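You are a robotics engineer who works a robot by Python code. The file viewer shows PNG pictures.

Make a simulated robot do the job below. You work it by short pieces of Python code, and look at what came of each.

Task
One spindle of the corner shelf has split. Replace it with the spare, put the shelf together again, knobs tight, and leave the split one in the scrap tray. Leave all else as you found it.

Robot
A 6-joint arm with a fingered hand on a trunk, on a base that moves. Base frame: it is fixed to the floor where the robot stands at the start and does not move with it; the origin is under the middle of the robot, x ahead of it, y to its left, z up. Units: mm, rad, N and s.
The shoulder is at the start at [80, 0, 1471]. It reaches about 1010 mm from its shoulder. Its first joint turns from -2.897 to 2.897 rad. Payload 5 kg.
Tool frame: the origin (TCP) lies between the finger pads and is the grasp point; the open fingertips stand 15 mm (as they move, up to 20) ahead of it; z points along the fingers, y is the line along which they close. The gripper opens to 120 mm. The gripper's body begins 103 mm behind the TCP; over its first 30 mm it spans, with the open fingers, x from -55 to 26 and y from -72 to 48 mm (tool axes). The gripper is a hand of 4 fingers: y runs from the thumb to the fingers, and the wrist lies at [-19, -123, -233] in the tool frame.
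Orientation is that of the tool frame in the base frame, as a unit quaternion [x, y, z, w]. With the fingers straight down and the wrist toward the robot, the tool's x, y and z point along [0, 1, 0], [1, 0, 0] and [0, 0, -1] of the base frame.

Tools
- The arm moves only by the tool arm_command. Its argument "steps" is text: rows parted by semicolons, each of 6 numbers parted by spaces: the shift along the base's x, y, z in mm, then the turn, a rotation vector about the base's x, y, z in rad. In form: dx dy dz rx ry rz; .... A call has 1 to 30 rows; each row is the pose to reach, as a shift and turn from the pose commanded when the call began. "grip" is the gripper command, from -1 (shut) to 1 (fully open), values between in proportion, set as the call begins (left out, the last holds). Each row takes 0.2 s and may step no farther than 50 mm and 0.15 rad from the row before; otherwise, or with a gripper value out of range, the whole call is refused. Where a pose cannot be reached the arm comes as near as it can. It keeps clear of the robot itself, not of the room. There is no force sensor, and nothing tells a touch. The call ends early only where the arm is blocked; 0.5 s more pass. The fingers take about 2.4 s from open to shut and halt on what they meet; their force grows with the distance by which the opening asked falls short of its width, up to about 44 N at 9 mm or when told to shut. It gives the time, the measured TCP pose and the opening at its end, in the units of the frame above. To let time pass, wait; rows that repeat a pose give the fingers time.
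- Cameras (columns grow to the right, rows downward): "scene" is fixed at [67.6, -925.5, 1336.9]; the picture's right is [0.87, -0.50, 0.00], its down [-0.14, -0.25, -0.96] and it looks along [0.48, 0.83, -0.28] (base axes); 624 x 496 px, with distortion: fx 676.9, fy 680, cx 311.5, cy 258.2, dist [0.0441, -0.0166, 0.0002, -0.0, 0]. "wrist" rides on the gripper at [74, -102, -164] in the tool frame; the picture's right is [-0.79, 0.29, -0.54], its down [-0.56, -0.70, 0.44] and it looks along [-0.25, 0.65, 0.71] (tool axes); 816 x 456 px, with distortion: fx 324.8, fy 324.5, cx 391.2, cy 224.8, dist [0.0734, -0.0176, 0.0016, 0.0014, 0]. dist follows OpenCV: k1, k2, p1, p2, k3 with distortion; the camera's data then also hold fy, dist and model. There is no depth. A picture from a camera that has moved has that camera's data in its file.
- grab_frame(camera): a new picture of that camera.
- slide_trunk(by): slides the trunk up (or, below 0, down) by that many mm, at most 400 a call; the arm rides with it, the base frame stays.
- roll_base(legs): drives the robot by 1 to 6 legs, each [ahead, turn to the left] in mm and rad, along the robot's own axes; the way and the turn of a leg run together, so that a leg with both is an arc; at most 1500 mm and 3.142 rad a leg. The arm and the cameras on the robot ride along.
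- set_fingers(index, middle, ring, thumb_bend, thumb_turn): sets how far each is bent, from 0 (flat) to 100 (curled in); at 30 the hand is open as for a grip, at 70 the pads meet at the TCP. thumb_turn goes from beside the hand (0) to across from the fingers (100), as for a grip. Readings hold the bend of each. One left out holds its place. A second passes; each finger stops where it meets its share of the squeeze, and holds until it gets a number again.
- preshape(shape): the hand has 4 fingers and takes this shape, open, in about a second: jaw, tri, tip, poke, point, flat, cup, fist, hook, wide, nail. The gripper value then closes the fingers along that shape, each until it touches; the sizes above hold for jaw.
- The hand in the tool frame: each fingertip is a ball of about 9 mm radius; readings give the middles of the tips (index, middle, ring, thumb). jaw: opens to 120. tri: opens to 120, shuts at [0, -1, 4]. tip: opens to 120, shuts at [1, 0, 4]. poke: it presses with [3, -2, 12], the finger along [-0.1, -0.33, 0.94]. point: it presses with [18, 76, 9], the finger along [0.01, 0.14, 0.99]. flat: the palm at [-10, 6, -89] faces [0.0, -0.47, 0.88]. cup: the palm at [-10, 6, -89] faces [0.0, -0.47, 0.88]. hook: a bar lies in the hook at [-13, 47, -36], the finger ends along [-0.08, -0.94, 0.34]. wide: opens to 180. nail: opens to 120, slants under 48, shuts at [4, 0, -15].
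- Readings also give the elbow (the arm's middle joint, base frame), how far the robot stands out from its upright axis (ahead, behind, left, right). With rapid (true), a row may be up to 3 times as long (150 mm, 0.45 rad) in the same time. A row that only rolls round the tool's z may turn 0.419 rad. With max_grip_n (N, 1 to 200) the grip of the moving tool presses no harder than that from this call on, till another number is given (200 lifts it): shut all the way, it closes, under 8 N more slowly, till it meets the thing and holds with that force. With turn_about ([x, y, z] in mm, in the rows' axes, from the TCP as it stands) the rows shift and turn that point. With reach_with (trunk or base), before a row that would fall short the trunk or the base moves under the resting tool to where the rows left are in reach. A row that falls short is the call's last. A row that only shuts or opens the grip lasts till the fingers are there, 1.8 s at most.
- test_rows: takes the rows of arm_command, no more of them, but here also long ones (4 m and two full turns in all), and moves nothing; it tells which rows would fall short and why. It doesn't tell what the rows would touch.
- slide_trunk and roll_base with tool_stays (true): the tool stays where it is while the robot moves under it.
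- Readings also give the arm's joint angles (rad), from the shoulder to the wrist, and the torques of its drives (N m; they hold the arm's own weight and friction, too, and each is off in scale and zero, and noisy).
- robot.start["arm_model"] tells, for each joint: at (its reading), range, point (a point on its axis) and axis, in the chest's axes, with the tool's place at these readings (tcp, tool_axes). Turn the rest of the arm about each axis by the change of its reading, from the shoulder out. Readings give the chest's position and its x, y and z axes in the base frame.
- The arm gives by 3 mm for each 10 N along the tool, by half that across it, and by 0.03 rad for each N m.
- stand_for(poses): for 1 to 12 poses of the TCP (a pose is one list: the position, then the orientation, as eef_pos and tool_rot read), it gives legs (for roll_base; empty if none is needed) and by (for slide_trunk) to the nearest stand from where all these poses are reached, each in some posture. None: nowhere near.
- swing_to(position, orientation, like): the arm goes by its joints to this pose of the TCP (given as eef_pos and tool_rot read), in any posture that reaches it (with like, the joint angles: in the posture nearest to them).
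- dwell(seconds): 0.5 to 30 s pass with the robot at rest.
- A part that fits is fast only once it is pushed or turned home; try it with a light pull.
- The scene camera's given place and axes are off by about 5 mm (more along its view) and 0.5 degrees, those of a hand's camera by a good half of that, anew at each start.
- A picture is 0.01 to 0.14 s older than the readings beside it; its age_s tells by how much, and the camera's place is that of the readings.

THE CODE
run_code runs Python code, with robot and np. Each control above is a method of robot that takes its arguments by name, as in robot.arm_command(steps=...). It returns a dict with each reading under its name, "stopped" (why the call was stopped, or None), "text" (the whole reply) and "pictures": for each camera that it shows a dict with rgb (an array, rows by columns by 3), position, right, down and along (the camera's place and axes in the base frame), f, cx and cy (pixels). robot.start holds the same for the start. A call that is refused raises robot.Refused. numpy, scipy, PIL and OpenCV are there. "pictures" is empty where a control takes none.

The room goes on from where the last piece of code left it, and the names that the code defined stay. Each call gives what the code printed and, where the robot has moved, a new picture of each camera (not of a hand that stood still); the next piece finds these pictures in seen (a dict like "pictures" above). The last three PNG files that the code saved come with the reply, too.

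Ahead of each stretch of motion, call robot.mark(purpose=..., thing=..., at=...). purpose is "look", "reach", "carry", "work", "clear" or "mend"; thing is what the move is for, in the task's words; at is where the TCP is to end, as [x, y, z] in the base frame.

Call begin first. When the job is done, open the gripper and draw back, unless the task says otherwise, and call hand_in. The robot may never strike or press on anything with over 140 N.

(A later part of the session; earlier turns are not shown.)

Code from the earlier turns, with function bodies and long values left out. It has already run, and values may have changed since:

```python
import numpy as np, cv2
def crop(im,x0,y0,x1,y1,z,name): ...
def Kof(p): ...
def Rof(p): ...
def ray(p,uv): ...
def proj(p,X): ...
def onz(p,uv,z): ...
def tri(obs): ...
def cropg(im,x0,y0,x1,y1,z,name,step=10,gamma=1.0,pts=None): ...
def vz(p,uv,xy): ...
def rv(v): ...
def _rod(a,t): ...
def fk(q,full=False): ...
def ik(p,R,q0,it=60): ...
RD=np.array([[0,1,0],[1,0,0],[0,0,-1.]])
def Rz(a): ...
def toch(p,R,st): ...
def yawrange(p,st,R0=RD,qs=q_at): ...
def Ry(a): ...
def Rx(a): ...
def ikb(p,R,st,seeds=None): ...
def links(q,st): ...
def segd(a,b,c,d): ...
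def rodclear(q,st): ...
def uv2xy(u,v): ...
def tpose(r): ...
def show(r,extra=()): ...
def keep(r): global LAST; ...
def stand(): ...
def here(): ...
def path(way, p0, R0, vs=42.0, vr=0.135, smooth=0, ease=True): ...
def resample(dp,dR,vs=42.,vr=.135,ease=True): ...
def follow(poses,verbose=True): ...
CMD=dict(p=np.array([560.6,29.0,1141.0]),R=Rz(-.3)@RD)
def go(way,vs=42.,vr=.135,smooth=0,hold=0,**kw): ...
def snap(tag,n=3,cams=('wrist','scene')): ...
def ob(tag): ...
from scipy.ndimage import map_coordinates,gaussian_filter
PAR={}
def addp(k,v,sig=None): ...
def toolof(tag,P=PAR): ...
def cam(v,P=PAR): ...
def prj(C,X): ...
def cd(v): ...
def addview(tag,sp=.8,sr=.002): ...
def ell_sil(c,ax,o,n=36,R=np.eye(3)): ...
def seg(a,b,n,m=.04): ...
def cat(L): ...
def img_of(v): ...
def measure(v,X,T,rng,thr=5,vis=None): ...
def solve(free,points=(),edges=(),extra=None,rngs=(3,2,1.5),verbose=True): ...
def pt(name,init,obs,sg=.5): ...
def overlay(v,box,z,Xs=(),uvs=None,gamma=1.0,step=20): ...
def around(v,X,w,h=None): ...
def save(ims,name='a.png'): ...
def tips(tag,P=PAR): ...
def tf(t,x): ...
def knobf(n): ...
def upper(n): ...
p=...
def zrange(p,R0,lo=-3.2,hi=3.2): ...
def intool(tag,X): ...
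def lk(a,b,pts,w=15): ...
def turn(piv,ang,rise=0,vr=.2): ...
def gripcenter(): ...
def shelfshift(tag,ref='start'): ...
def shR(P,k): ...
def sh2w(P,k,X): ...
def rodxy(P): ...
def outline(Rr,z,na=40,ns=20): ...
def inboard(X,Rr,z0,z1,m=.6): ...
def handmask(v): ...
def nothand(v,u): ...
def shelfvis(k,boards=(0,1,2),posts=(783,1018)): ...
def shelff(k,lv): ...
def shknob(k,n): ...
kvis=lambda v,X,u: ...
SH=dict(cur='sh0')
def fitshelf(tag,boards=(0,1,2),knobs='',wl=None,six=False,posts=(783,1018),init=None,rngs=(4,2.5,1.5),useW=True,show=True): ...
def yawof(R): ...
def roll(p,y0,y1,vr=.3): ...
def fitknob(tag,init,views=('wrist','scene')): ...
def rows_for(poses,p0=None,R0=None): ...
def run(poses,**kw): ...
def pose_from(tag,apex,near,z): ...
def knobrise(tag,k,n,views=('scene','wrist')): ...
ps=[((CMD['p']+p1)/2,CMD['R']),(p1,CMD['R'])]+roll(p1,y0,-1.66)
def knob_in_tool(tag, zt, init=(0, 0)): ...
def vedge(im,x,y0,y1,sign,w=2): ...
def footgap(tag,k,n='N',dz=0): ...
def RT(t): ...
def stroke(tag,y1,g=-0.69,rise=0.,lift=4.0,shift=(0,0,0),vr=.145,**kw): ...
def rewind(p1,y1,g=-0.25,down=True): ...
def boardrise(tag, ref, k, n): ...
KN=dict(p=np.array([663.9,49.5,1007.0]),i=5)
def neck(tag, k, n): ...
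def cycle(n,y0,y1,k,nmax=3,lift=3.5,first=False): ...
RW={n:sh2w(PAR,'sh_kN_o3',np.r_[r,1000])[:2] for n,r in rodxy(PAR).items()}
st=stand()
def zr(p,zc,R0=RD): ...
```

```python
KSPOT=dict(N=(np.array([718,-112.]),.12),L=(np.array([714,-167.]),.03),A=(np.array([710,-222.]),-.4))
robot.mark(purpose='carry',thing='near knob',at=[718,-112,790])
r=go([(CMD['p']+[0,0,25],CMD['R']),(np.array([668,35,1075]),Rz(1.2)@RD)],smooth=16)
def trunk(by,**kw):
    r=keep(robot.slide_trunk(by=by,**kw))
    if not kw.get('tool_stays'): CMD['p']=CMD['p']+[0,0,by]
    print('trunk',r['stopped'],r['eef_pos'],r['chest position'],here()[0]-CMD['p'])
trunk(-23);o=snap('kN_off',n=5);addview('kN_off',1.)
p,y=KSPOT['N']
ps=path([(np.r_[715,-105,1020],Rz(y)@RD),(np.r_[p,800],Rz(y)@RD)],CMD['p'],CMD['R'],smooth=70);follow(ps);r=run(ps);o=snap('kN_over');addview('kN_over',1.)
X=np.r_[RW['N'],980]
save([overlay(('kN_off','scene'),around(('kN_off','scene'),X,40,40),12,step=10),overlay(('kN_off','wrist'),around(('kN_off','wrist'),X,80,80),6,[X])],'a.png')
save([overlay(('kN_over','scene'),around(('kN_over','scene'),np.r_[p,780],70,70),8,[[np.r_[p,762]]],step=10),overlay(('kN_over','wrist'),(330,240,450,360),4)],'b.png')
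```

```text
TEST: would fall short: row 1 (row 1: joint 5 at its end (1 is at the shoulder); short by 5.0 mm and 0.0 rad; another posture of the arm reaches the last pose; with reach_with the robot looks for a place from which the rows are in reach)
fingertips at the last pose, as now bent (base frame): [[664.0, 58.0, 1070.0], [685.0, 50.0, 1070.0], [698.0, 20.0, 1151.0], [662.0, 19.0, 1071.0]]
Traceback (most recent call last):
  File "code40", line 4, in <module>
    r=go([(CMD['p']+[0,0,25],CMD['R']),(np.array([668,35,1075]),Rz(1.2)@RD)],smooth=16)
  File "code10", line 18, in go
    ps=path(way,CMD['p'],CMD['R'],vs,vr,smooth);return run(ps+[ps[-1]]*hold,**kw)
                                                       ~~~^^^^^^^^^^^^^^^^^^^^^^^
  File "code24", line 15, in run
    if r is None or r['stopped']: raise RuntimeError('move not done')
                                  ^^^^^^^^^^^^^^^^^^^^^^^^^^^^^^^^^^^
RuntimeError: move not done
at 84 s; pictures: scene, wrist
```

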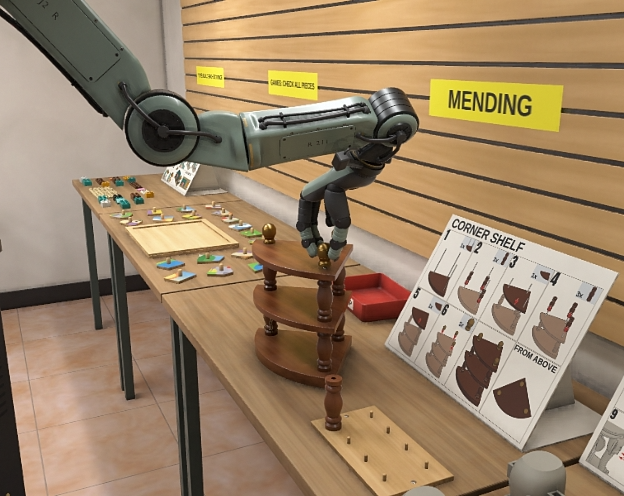

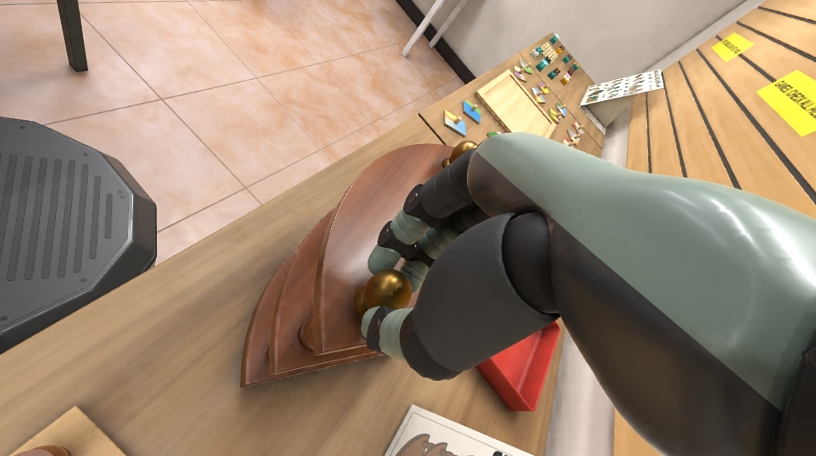

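```python
def trunk(by,**kw):
    r=keep(robot.slide_trunk(by=by,**kw))
    if not kw.get('tool_stays'): CMD['p']=CMD['p']+[0,0,by]
    print('trunk',r['stopped'],r['eef_pos'],r['chest position'],here()[0]-CMD['p'])
ps=[(CMD['p']+[0,0,6],CMD['R'])]
ps+=path([(np.array([664,45,1045]),Rz(1.4)@RD),(np.array([672,20,1080]),Rz(.9)@RD)],*ps[-1],smooth=20);follow(ps);r=run(ps)
trunk(-23);o=snap('kN_off',n=5);addview('kN_off',1.)
p,y=KSPOT['N']
ps=path([(np.r_[715,-105,1020],Rz(y)@RD),(np.r_[p,800],Rz(y)@RD)],CMD['p'],CMD['R'],smooth=70);follow(ps);r=run(ps);o=snap('kN_over');addview('kN_over',1.)
X=np.r_[RW['N'],980]
save([overlay(('kN_off','scene'),around(('kN_off','scene'),X,40,40),12,step=10),overlay(('kN_off','wrist'),around(('kN_off','wrist'),X,80,80),6,[X])],'a.png')
save([overlay(('kN_over','scene'),around(('kN_over','scene'),np.r_[p,780],70,70),8,[[np.r_[p,762]]],step=10),overlay(('kN_over','wrist'),(330,240,450,360),4)],'b.png')
```

```text
rows 9 bad 0 margin [1.6  1.53 0.91 2.18 0.01 1.11] qend [ 1.267  0.377  0.     1.659  0.632 -1.78  -1.07 ]
t 86.5 pos [ 673.    21.8 1080. ] err [1.  1.8 0. ] [0.007 0.002 0.003] w 22.0 bend [64.0, 64.0, 100.0, 63.0, 100.0] zc 1559.3
trunk None [672.0, 22.1, 1056.7] [89.2, 42.0, 1536.3] [ 0.   2.1 -0.3]
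rows 12 bad 0 margin [1.48 1.5  0.71 2.25 0.26 1.97] qend [ 1.379  0.467  0.     0.74   0.548 -0.734 -0.943]
t 90.2 pos [ 717.4 -109.8  800.8] err [-0.6  2.2  0.8] [ 0.003 -0.003 -0.001] w 22.0 bend [64.0, 64.0, 100.0, 63.0, 100.0] zc 1537.3
at 90 s; pictures: scene, wrist, a.png, b.png
```

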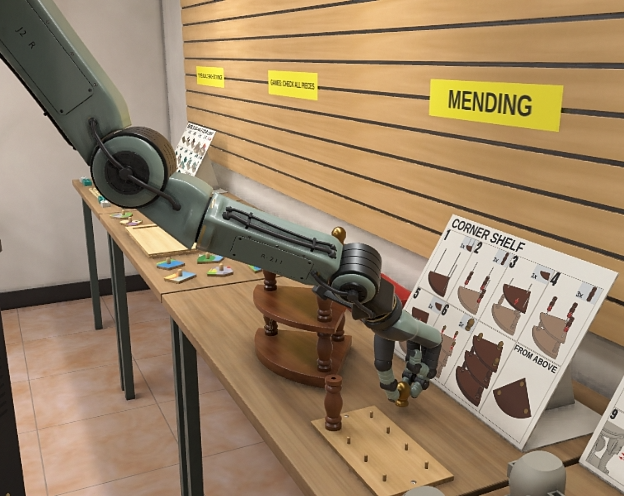

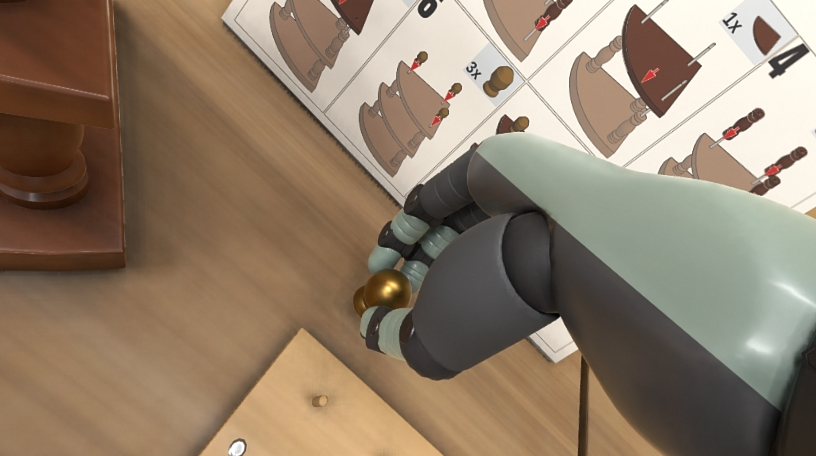

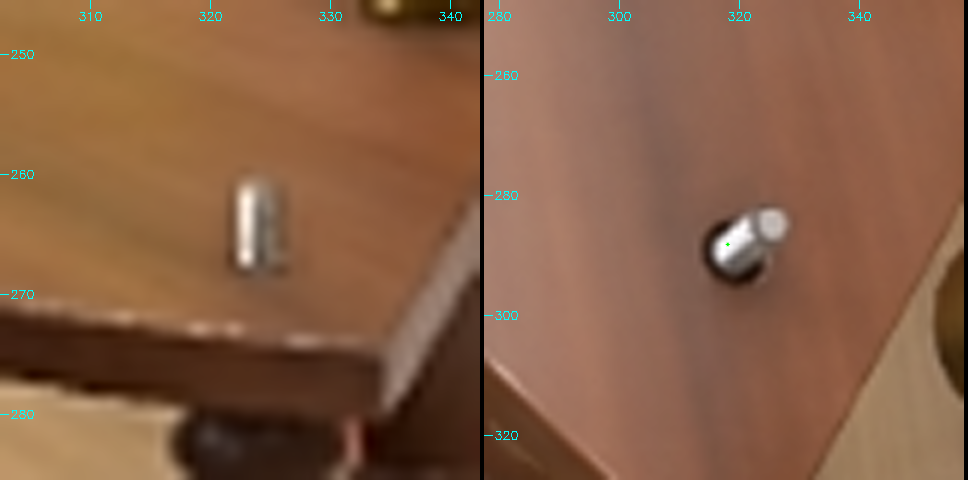

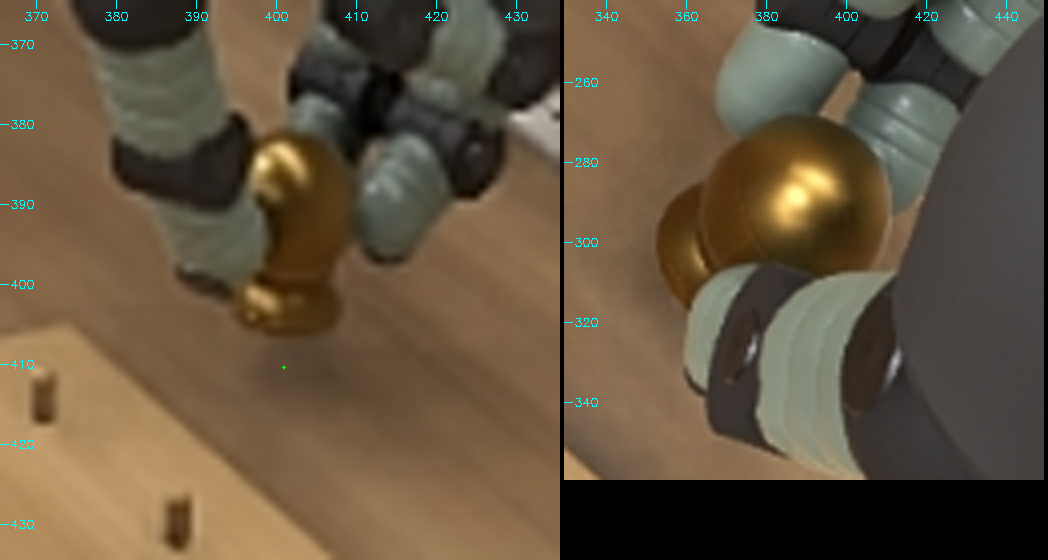

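```python
r=go([(CMD['p']+[0,0,-12.3],CMD['R'])],vs=7);o=snap('kN_down');print(r['joint torques'],ob('kN_over')['r']['joint torques'])
KP={'N':(CMD['p'].copy(),CMD['R'].copy())}
robot.mark(purpose='clear',thing='near knob',at=[718,-112,860])
r=run([(CMD['p'],CMD['R'])],grip=-0.2);o=snap('kN_rel');addview('kN_rel',1.)
X=np.r_[p,780]
save([overlay((t,'scene'),around((t,'scene'),X,60,60),7,[[np.r_[p,762]]],step=10) for t in('kN_down','kN_rel')]+[overlay(('kN_rel','wrist'),(330,240,450,360),4)],'b.png')
```

```text
t 91.4 pos [ 719.4 -110.7  787.2] err [ 1.4  1.3 -0.5] [ 0.    -0.003  0.   ] w 22.0 bend [64.0, 64.0, 100.0, 63.0, 100.0] zc 1537.3
[0.8, 28.64, -0.31, 7.5, 0.84, 0.96, -0.01] [-0.35, 27.59, -0.52, 6.95, 0.97, 1.1, -0.02]
t 92.9 pos [ 719.3 -110.7  787.3] err [ 1.3  1.3 -0.4] [ 0.    -0.003  0.   ] w 49.1 bend [54.0, 54.0, 95.0, 53.0, 100.0] zc 1537.3
at 93 s; pictures: scene, wrist, b.png
```

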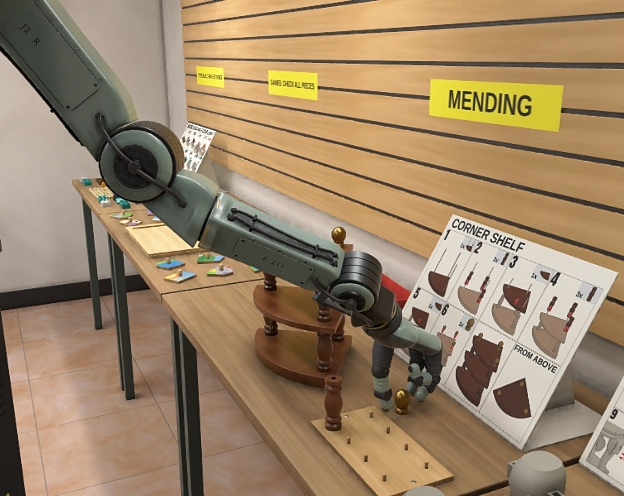

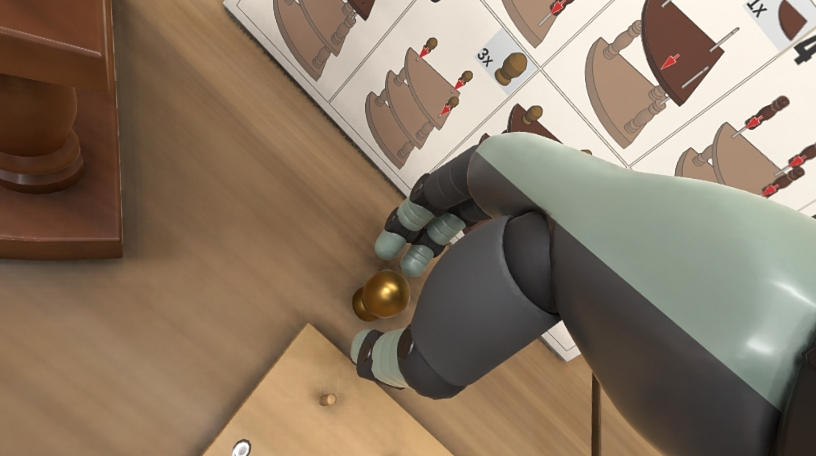

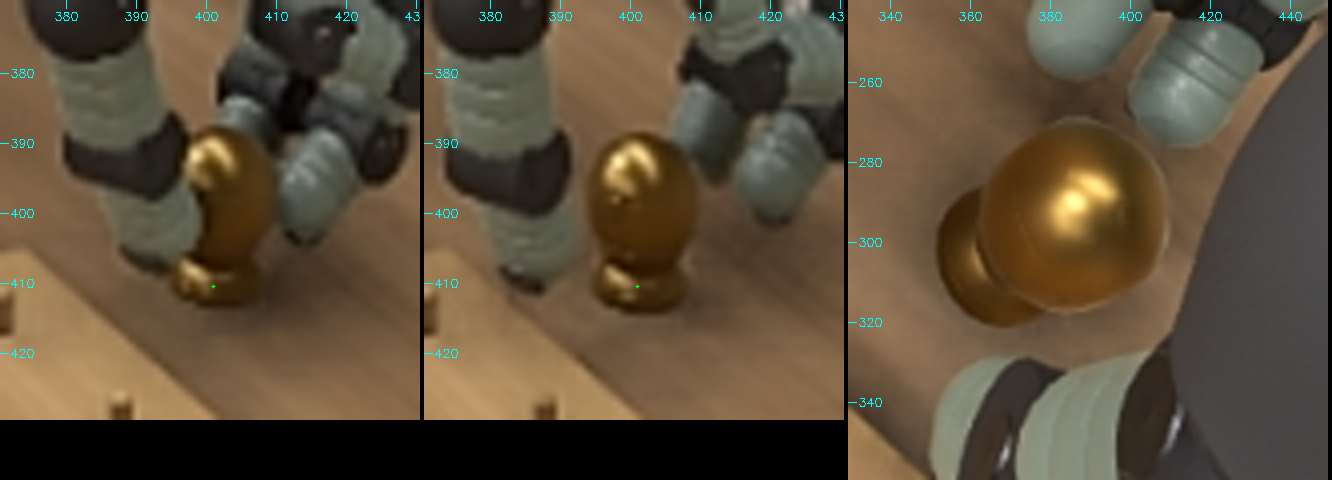

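```python
k=fitshelf('kN_off',knobs='LA',init=np.array([793.3,153.3,3.185]),rngs=(3,2,1.5),show=False);SH['cur']=k;print(PAR[k],PAR['v_kN_off'])
RW={n:sh2w(PAR,k,np.r_[r,1000])[:2] for n,r in rodxy(PAR).items()}
OFF=np.array([.5,1.5,-.5])
def knobtcp(xy,R,z=1000.6): return np.r_[xy,z]-R@np.array([-.3,1.2,4.0])-OFF
R1=Rz(-1.33)@RD;p1=knobtcp(RW['L'],R1)
robot.mark(purpose='reach',thing='left knob',at=p1.round().tolist())
ps=path([(CMD['p']+[0,0,230],CMD['R']),(np.array([690,20,1075]),Rz(-.3)@RD),(p1+[0,0,50],Rz(-1.0)@RD),(p1,R1)],CMD['p'],CMD['R'],smooth=30);follow(ps);r=run(ps)
CMD['yaw']=-1.33;o=snap('kL_o1');addview('kL_o1',1.);c,im=knob_in_tool('kL_o1',4.0);print(c,neck('kL_o1',k,'L'),neck('kN_off',k,'L'));save([im])
```

```text
{'A': [759.3, 152.6], 'N': [664.9, 49.4], 'L': [656.1, 246.9]}
[793.504 154.153   3.186] [-1.346 -0.554  1.224 -0.001  0.001  0.001]
rows 18 bad 0 margin [1.48 1.35 0.61 2.17 0.05 1.4 ] qend [ 0.375  0.407  0.     1.451 -0.678 -1.957  1.603]
t 97.0 pos [ 656.3  246.8 1004.4] err [ 0.7  0.2 -0.7] [-0.002 -0.002 -0.   ] w 49.3 bend [54.0, 54.0, 95.0, 53.0, 100.0] zc 1536.7
[-0.142  0.281] 8.92 8.9
at 97 s; pictures: scene, wrist, a.png
```

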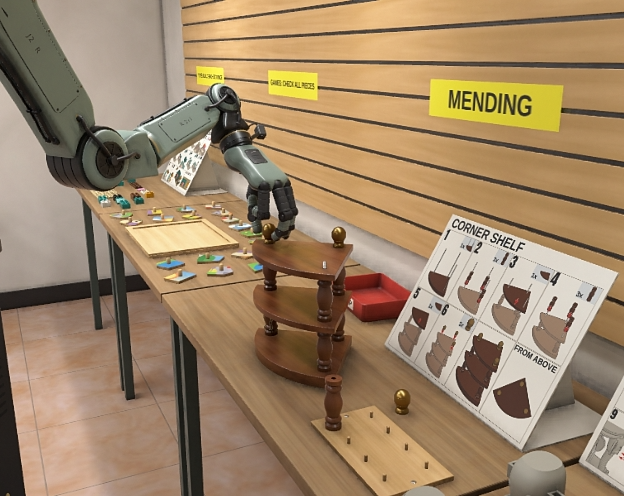

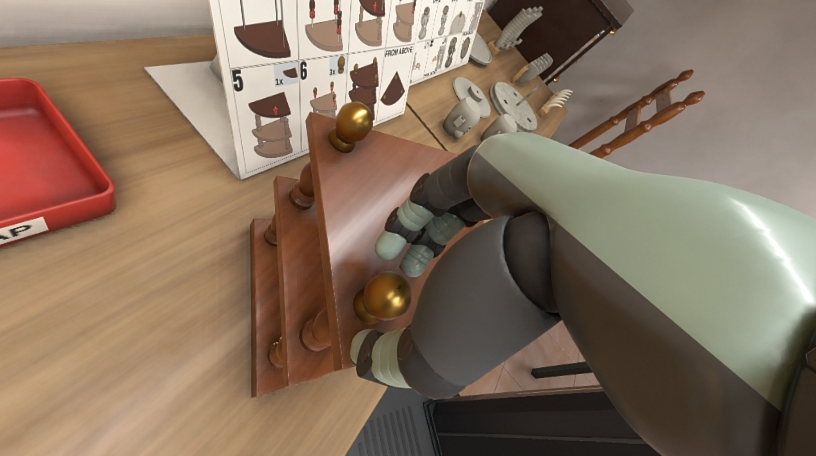

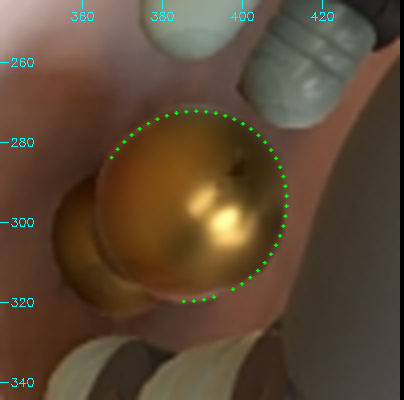

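```python
robot.mark(purpose='work',thing='left knob',at=p1.round().tolist())
KN=dict(p=CMD['p']+[0,0,.5],i=1)
o=stroke('kL_t1',2.07,g=-0.75,rise=0,lift=0)
print(shelfshift('kL_t1','kL_o1'),neck('kL_t1',k,'L'),boardrise('kL_t1','kL_o1',k,'L'))
X=sh2w(PAR,k,np.r_[rodxy(PAR)['L'],990])
save([overlay((t,'scene'),around((t,'scene'),X,40,54),10,step=10) for t in('kL_o1','kL_t1')]+[overlay(('kL_t1','wrist'),(330,240,450,360),4)])
```

```text
t 104.0 pos [ 656.6  247.8 1005.2] err [0.5 2.5 0.1] [0.006 0.001 0.002] w 18.8 bend [65.0, 65.0, 100.0, 63.0, 100.0] zc 1536.9
grip [ 1.469  0.022 19.533] [-0.217  0.492 20.017] [-1.69, 34.33, 0.29, 7.32, 1.54, 0.65, -0.16]
[[-0.0, -0.0], [0.0, 0.0], [0.1, -0.0], [0.2, -0.0], [-0.0, -0.1]] 9.46 0.020967212
at 104 s; pictures: scene, wrist, a.png
```

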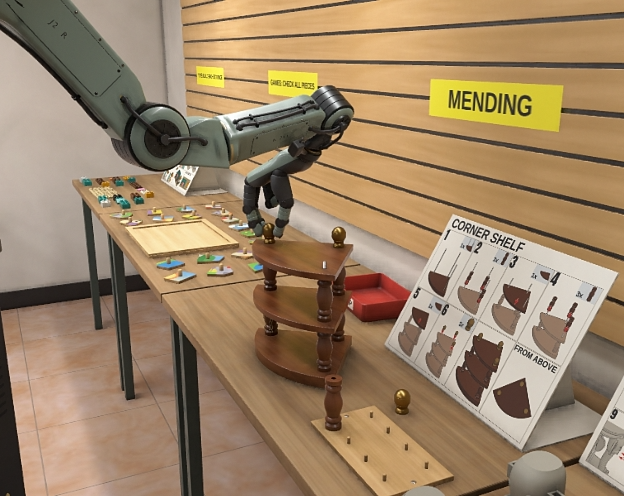

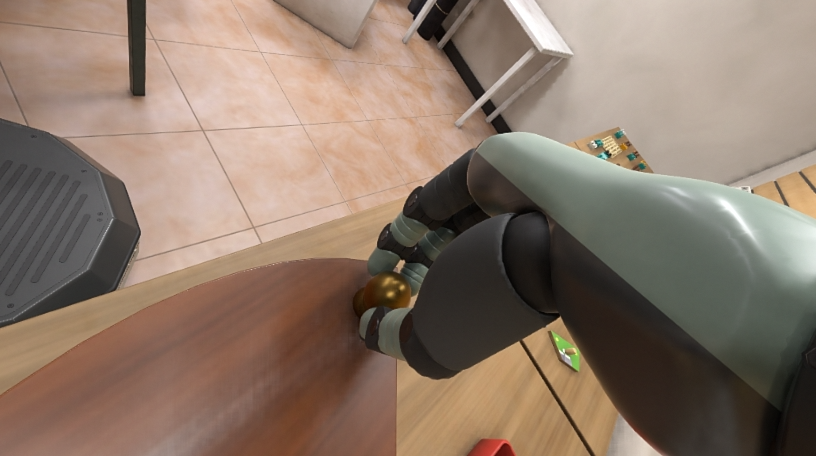

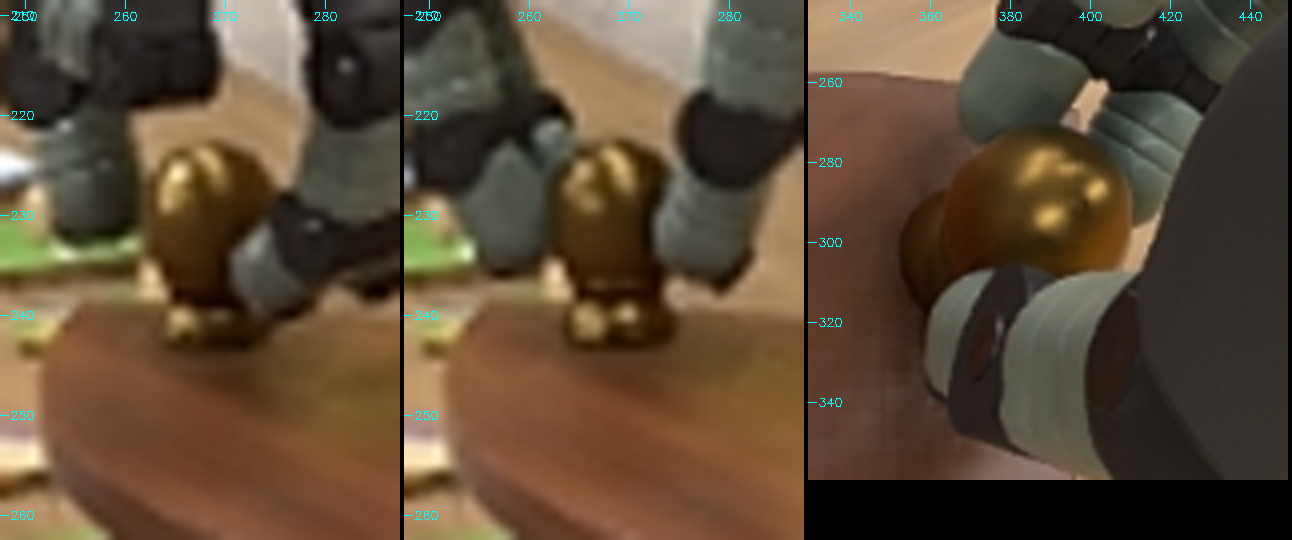

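```python
def strokes(n,y0,y1,k,N,lastlift=3.5,dz=.55,g=-0.69,rise=.3):
    for j in range(N):
        KN['i']+=1;i=KN['i'];to,tt='k%s_o%d'%(n,i),'k%s_t%d'%(n,i)
        y0_=CMD['yaw'];p1=KN['p'];run([(p1,CMD['R'])]*2+roll(p1,y0_,y0),grip=-0.25,quiet=True);CMD['yaw']=y0
        snap(to,n=2);addview(to,1.)
        c,im=knob_in_tool(to,4.0);d=np.r_[c-[-.3,1.0],0];sh=CMD['R']@d if np.linalg.norm(d)>2 else np.zeros(3)
        if np.linalg.norm(d)>5: print('off centre',c);save([im]);raise RuntimeError('off centre')
        KN['p']=KN['p']+sh+[0,0,dz]
        stroke(tt,y1,g=g,rise=rise,lift=lastlift if j==N-1 else 0,shift=sh);b=boardrise(tt,to,k,n);ss=np.abs(np.array(shelfshift(tt,to))[[0,3,4]]).max()
        print(i,'centre',c,'board',round(b,2),'neck',neck(to,k,n),neck(tt,k,n),'shelf',ss)
        if ss>1.5: print('shelf moved');break
    X=sh2w(PAR,k,np.r_[rodxy(PAR)[n],990])
    save([overlay((t,'scene'),around((t,'scene'),X,40,54),10,step=10) for t in(to,tt)]+[overlay((tt,'wrist'),(330,240,450,360),4)])
strokes('L',-1.33,2.03,k,5)
```

```text
t 114.6 pos [ 655.2  245.7 1005.6] err [-0.8  0.4 -0.3] [ 0.004 -0.001  0.001] w 20.5 bend [64.0, 64.0, 100.0, 63.0, 100.0] zc 1536.9
grip [ 0.561  1.317 20.328] [-1.113  1.31  21.25 ] [-1.49, 30.19, 0.22, 6.82, 1.18, 0.28, -0.1]
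2 centre [-0.297  0.823] board 0.01 neck 9.77 10.45 shelf 0.2
t 125.4 pos [ 657.1  246.4 1007.3] err [1.1 1.1 0.9] [ 0.006 -0.001  0.001] w 19.5 bend [64.0, 64.0, 100.0, 63.0, 100.0] zc 1535.2
grip [ 0.253  1.355 19.758] [ 0.054  0.821 20.621] [1.02, 30.23, 0.1, 7.21, 1.35, -0.32, 0.02]
3 centre [-0.233  1.259] board -0.01 neck 10.33 10.27 shelf 0.3
t 136.0 pos [ 656.3  246.9 1007.2] err [0.3 1.6 0.2] [ 0.008 -0.006  0.003] w 20.1 bend [64.0, 64.0, 100.0, 63.0, 100.0] zc 1535.2
grip [-0.426  1.122 20.022] [-0.07   1.037 20.74 ] [-0.79, 32.8, 0.04, 7.11, 1.23, 0.83, -0.2]
4 centre [-0.536  0.466] board 0.03 neck 10.43 10.61 shelf 0.2
t 146.2 pos [ 655.4  246.4 1006.8] err [-0.6  1.1 -0.7] [ 0.004 -0.001  0.001] w 20.7 bend [64.0, 64.0, 100.0, 63.0, 100.0] zc 1536.2
grip [-2.093  2.008 20.214] [-0.86   0.187 20.989] [0.08, 30.19, -0.96, 6.59, 1.06, 0.91, -0.14]
5 centre [-0.452  0.974] board 0.04 neck 11.03 11.65 shelf 0.3
t 157.0 pos [ 657.4  246.4 1010.5] err [ 1.4  1.1 -1.1] [ 0.002  0.    -0.001] w 21.5 bend [64.0, 64.0, 100.0, 63.0, 100.0] zc 1537.1
grip [-0.668  1.539 20.25 ] [-1.456  1.747 20.24 ] [-1.16, 29.77, -0.51, 6.64, 1.54, -0.29, -0.04]
6 centre [-0.614  0.843] board 0.01 neck 11.7 14.03 shelf 0.1
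at 157 s; pictures: scene, wrist, a.png
```

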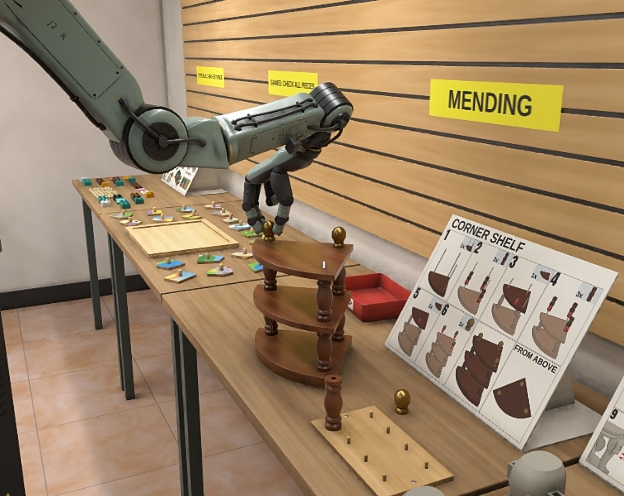

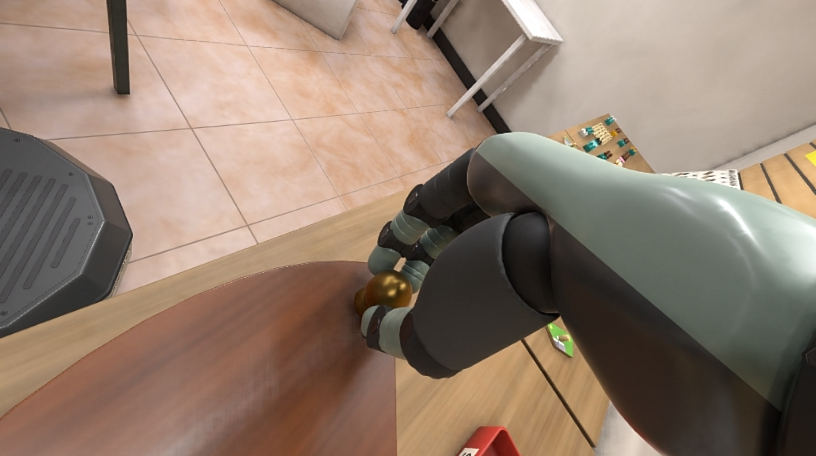

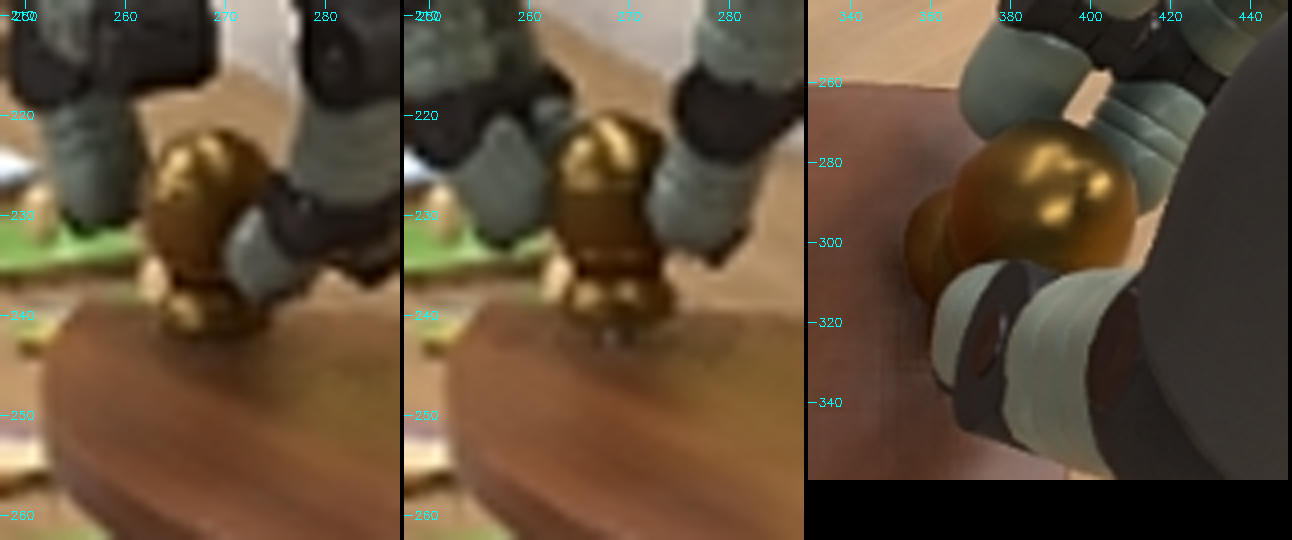

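```python
def parkknob(n,via):
    p,y=KSPOT[n];R=Rz(y)@RD
    robot.mark(purpose='carry',thing='knob',at=[p[0],p[1],787])
    ps=[(CMD['p']+[0,0,5],CMD['R']),(CMD['p']+[0,0,11],CMD['R'])]
    ps+=path(via+[(np.r_[p+[-3,8],1010],R),(np.r_[p,798],R)],*ps[-1],smooth=40);ps+=[(np.r_[p,791],R),(np.r_[p,787.5],R),(np.r_[p,786.2],R)];follow(ps);r=run(ps)
    snap('k%s_down'%n);KP[n]=(CMD['p'].copy(),CMD['R'].copy())
    X=np.r_[p,780];t='k%s_down'%n
    save([overlay((t,'scene'),around((t,'scene'),X,60,60),7,[[np.r_[p,760]]],step=10),overlay((t,'wrist'),(330,240,450,360),4)],'b.png')
parkknob('L',[(np.array([658,225,1050]),Rz(1.6)@RD),(np.array([690,-30,1065]),Rz(.4)@RD)])
```

```text
rows 27 bad 0 margin [1.41 1.49 0.37 2.17 0.01 1.25] qend [ 1.457  0.622  0.     0.403  0.679 -0.579 -1.101]
t 162.7 pos [ 714.5 -166.3  787.4] err [0.5 0.7 1.2] [ 0.    -0.006 -0.002] w 22.5 bend [65.0, 65.0, 100.0, 63.0, 100.0] zc 1537.3
at 163 s; pictures: scene, wrist, b.png
```

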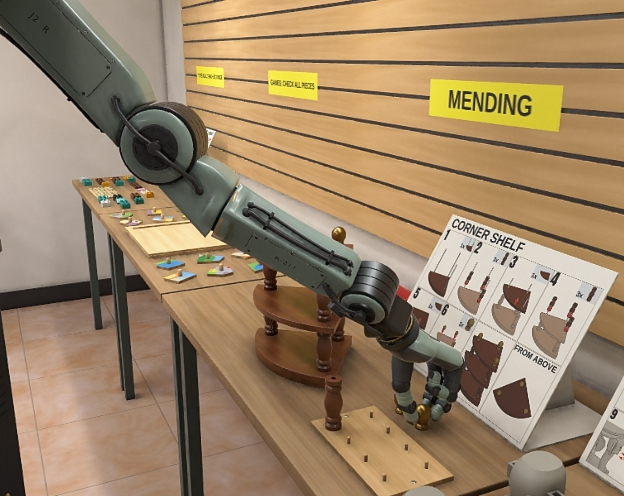

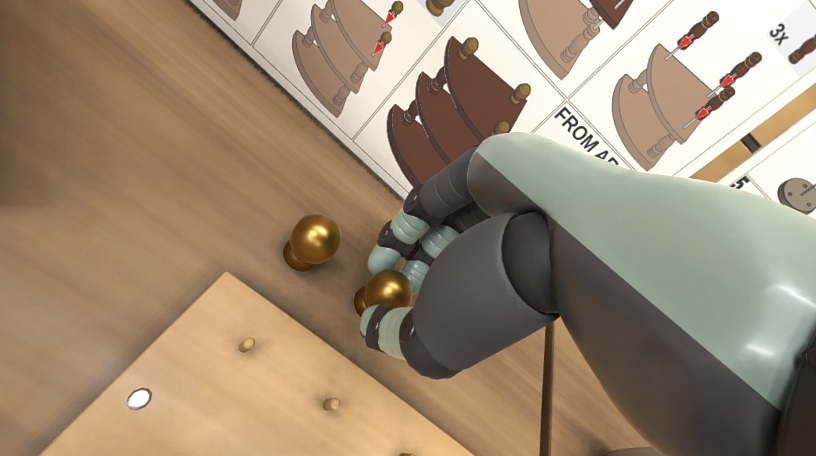

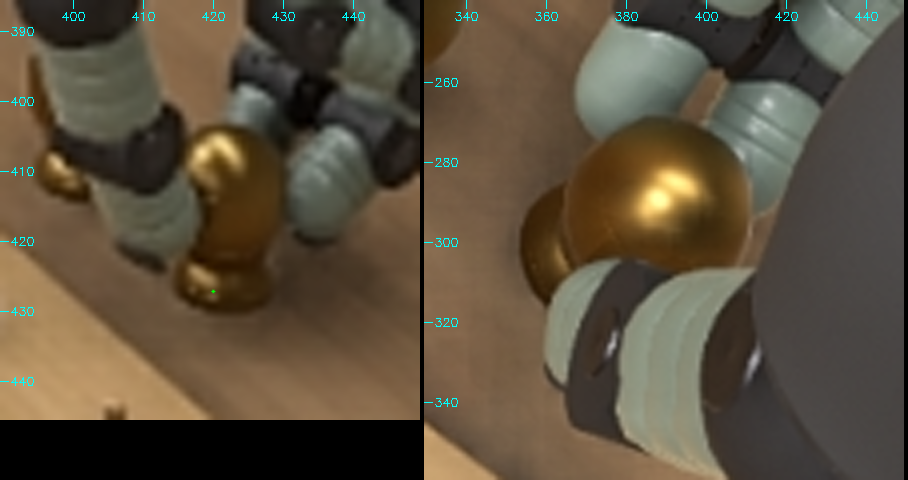

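```python
robot.mark(purpose='clear',thing='knob',at=[714,-167,860])
r=run([(CMD['p'],CMD['R'])],grip=-0.2);o=snap('kL_rel');addview('kL_rel',1.)
R1=Rz(-2.0)@RD;p1=knobtcp(RW['A'],R1)
robot.mark(purpose='reach',thing='back knob',at=p1.round().tolist())
ps=path([(CMD['p']+[0,0,230],CMD['R']),(np.array([740,20,1070]),Rz(-.8)@RD),(p1+[0,0,50],Rz(-1.6)@RD),(p1,R1)],CMD['p'],CMD['R'],smooth=30);follow(ps);r=run(ps)
CMD['yaw']=-2.0;o=snap('kA_o1');addview('kA_o1',1.);c,im=knob_in_tool('kA_o1',4.0);print(c,neck('kA_o1',k,'A'),neck('kN_off',k,'A'));save([im,overlay(('kL_rel','wrist'),(340,245,440,345),4)])
```

```text
t 164.1 pos [ 714.9 -165.   785.1] err [ 0.9  2.  -1.1] [ 0.    -0.003 -0.   ] w 47.5 bend [54.0, 54.0, 96.0, 54.0, 100.0] zc 1537.2
rows 22 bad 0 margin [1.4  1.28 0.56 2.18 0.06 0.81] qend [ 0.628  0.883  0.     0.592 -0.513 -1.877  2.195]
t 169.1 pos [ 761.   153.  1004.4] err [ 1.4  0.9 -0.7] [-0.006 -0.001 -0.   ] w 46.2 bend [54.0, 54.0, 95.0, 55.0, 100.0] zc 1537.2
[-1.109  2.546] 14.55 8.17
at 169 s; pictures: scene, wrist, a.png
```

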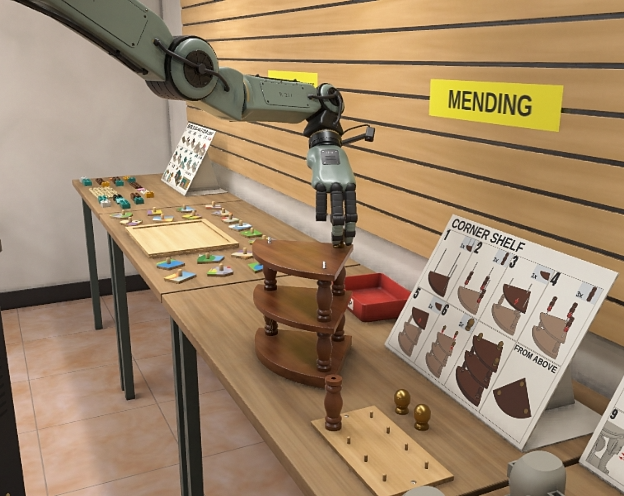

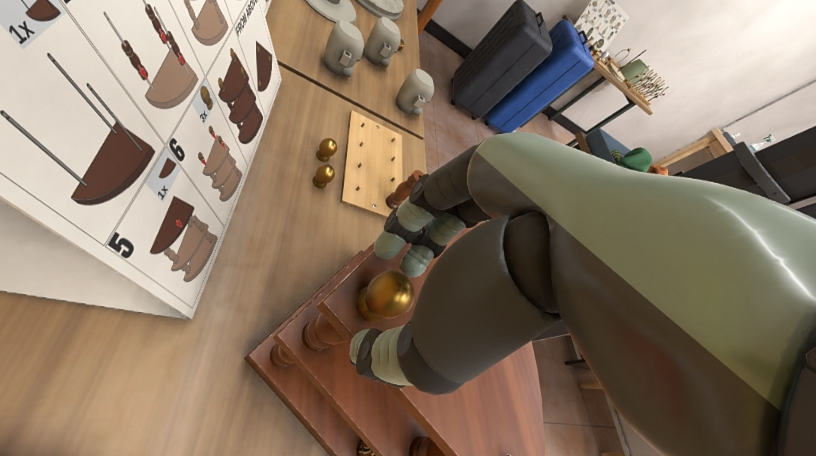

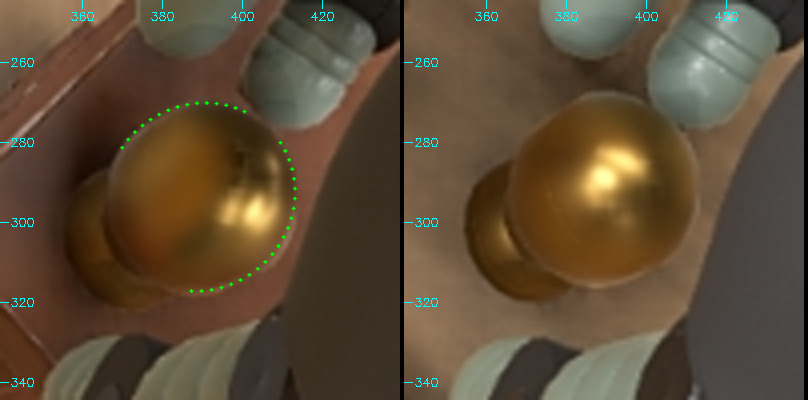

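```python
robot.mark(purpose='work',thing='back knob',at=p1.round().tolist())
sh=CMD['R']@np.array([-.7,1.2,0]);KN=dict(p=CMD['p']+sh+[0,0,.6],i=1)
o=stroke('kA_t1',1.9,g=-0.75,rise=0.2,lift=0,shift=sh)
print(shelfshift('kA_t1','kA_o1'),neck('kA_t1',k,'A'),boardrise('kA_t1','kA_o1',k,'A'))
X=sh2w(PAR,k,np.r_[rodxy(PAR)['A'],990])
save([overlay((t,'scene'),around((t,'scene'),X,40,54),10,step=10) for t in('kN_off','kA_t1')]+[overlay(('kA_t1','wrist'),(330,240,450,360),4)])
```

```text
t 176.5 pos [ 758.4  151.1 1004.7] err [ 0.   1.1 -0.6] [ 0.004 -0.001  0.004] w 19.6 bend [65.0, 65.0, 100.0, 62.0, 100.0] zc 1536.1
grip [-1.542  1.33  20.104] [-1.085  1.555 20.156] [0.58, 36.78, 0.35, 5.76, 1.0, -0.67, -0.11]
[[0.0, 0.0], [-0.0, 0.1], [0.1, 0.0], [-0.0, -0.0], [-0.1, -0.0]] 9.8 -0.059086937
at 176 s; pictures: scene, wrist, a.png
```

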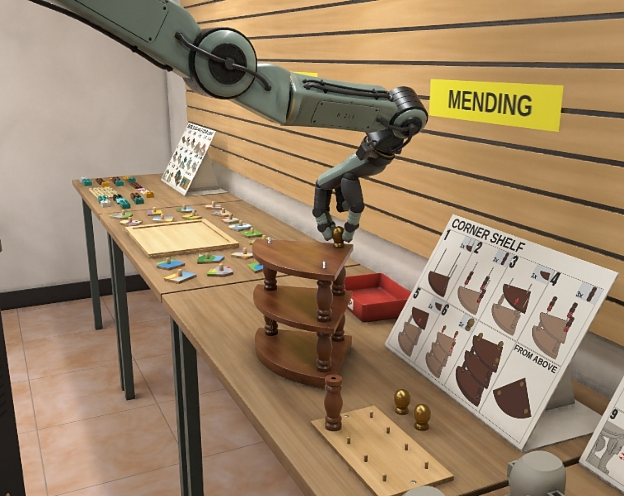

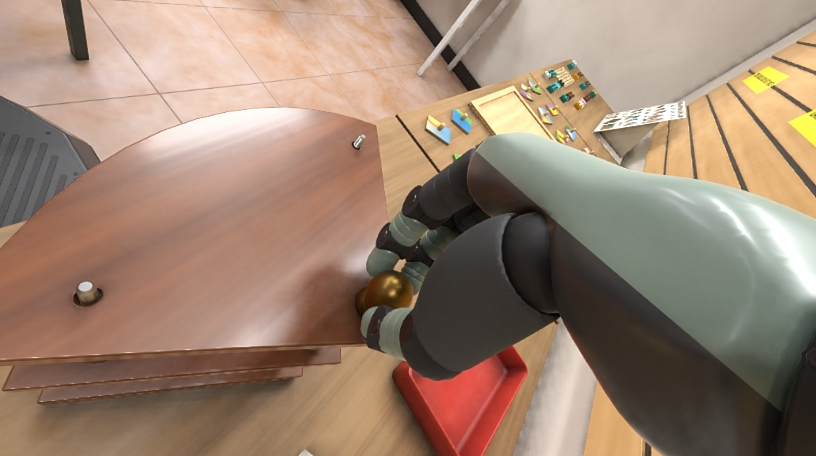

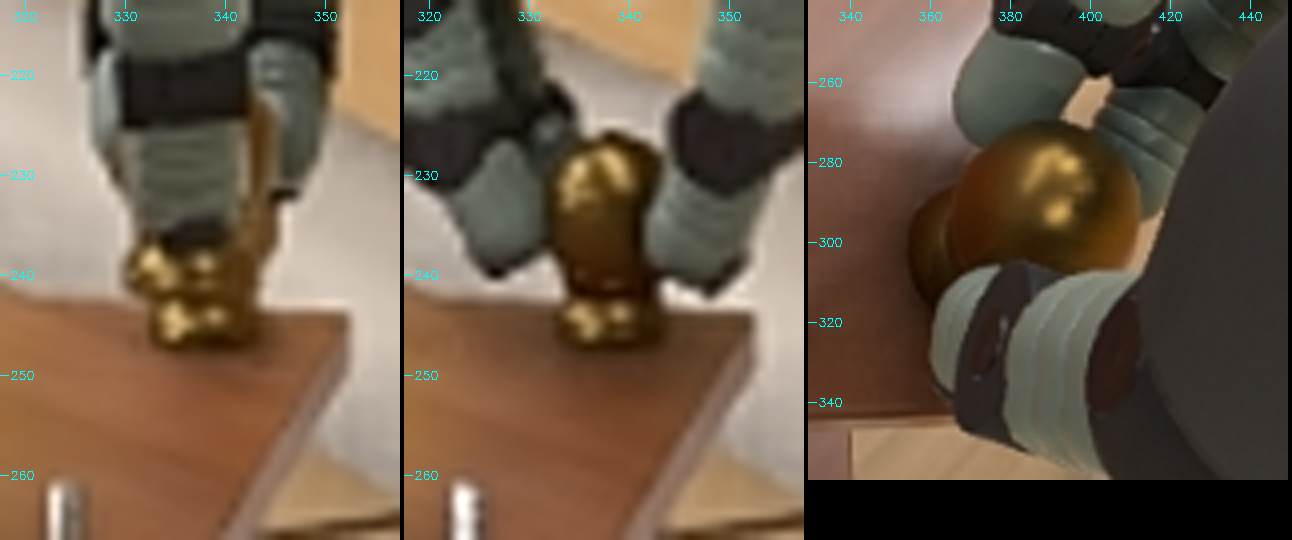

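```python
strokes('A',-2.02,1.9,k,4,dz=.62,rise=.4)
```

```text
t 188.6 pos [ 759.9  152.  1005.2] err [ 1.6  2.  -0.9] [0.004 0.003 0.   ] w 21.1 bend [63.0, 63.0, 100.0, 63.0, 100.0] zc 1536.1
grip [ 0.75   0.787 20.209] [-0.613  1.272 21.284] [-0.31, 37.12, 0.16, 6.83, 1.01, -0.68, -0.01]
2 centre [0.446 1.511] board 0.06 neck 6.3 10.14 shelf 0.0
t 200.6 pos [ 759.5  151.  1006.5] err [ 1.2  1.  -0.2] [ 0.007 -0.003  0.   ] w 22.1 bend [64.0, 64.0, 100.0, 63.0, 100.0] zc 1536.8
grip [-0.61   1.222 21.03 ] [-0.08   1.119 20.919] [0.93, 38.87, -0.67, 6.52, 1.31, -0.37, -0.01]
3 centre [0.326 1.382] board 0.03 neck 8.33 10.59 shelf 0.0
t 212.7 pos [ 759.5  151.5 1007.8] err [1.2 1.5 0.5] [ 0.004 -0.001  0.002] w 20.4 bend [64.0, 64.0, 100.0, 62.0, 100.0] zc 1535.4
grip [-0.455  1.01  19.91 ] [-0.192  0.937 20.073] [-1.47, 38.79, -0.28, 5.72, 1.28, 0.32, -0.09]
4 centre [0.212 0.614] board -0.13 neck 8.13 11.09 shelf 0.0
t 225.0 pos [ 760.3  151.7 1010.2] err [ 2.   1.7 -1.3] [0.004 0.001 0.002] w 22.0 bend [64.0, 64.0, 100.0, 62.0, 100.0] zc 1536.8
grip [-0.238  0.751 20.059] [-0.021  1.292 20.606] [0.12, 37.86, -0.22, 6.14, 1.17, -0.69, -0.06]
5 centre [0.592 1.024] board 0.08 neck 7.89 14.61 shelf 0.0
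at 225 s; pictures: scene, wrist, a.png
```

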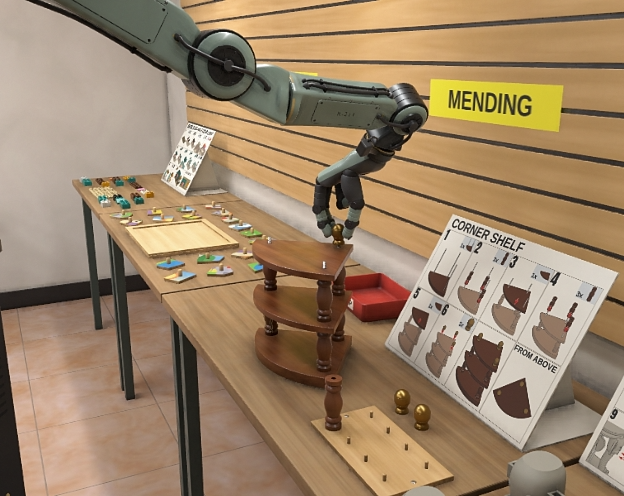

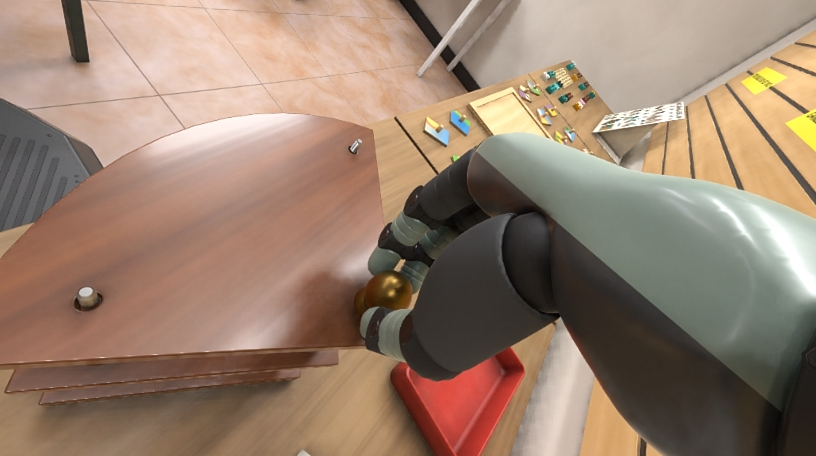

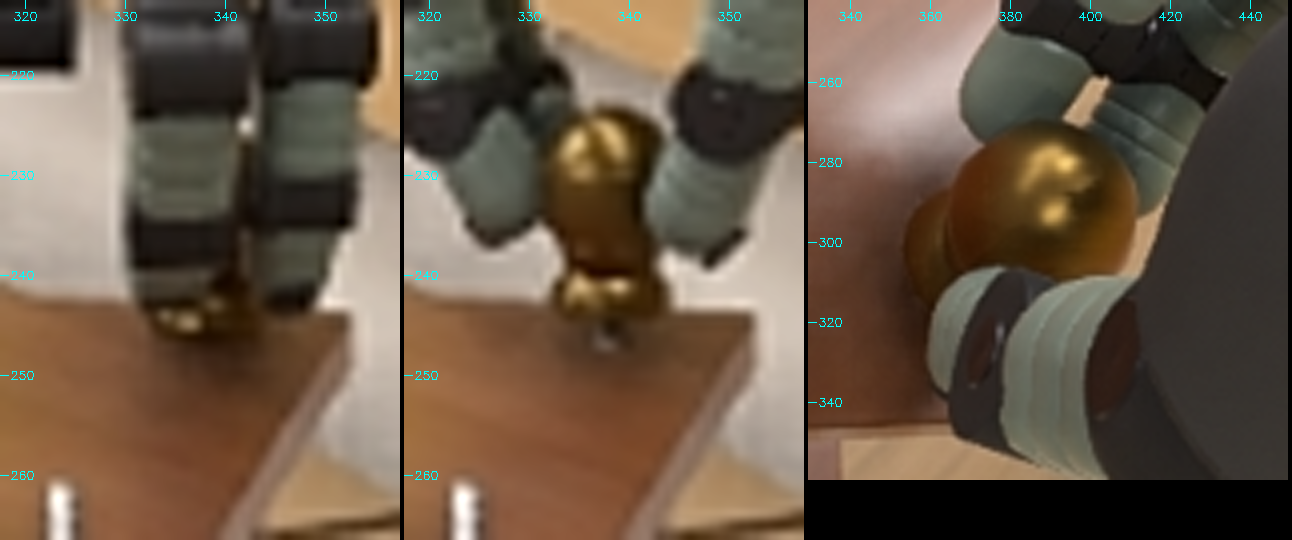

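```python
parkknob('A',[(np.array([755,135,1050]),Rz(1.5)@RD),(np.array([720,-80,1060]),Rz(.0)@RD)])
```

```text
rows 29 bad 0 margin [1.4  1.27 0.41 2.2  0.21 1.04] qend [ 1.463  0.603  0.     0.442  0.272 -0.42  -0.397]
t 231.2 pos [ 711.3 -221.8  786.1] err [ 1.3  0.2 -0.1] [-0.002 -0.004 -0.001] w 21.9 bend [64.0, 64.0, 100.0, 62.0, 100.0] zc 1536.9
at 231 s; pictures: scene, wrist, b.png
```

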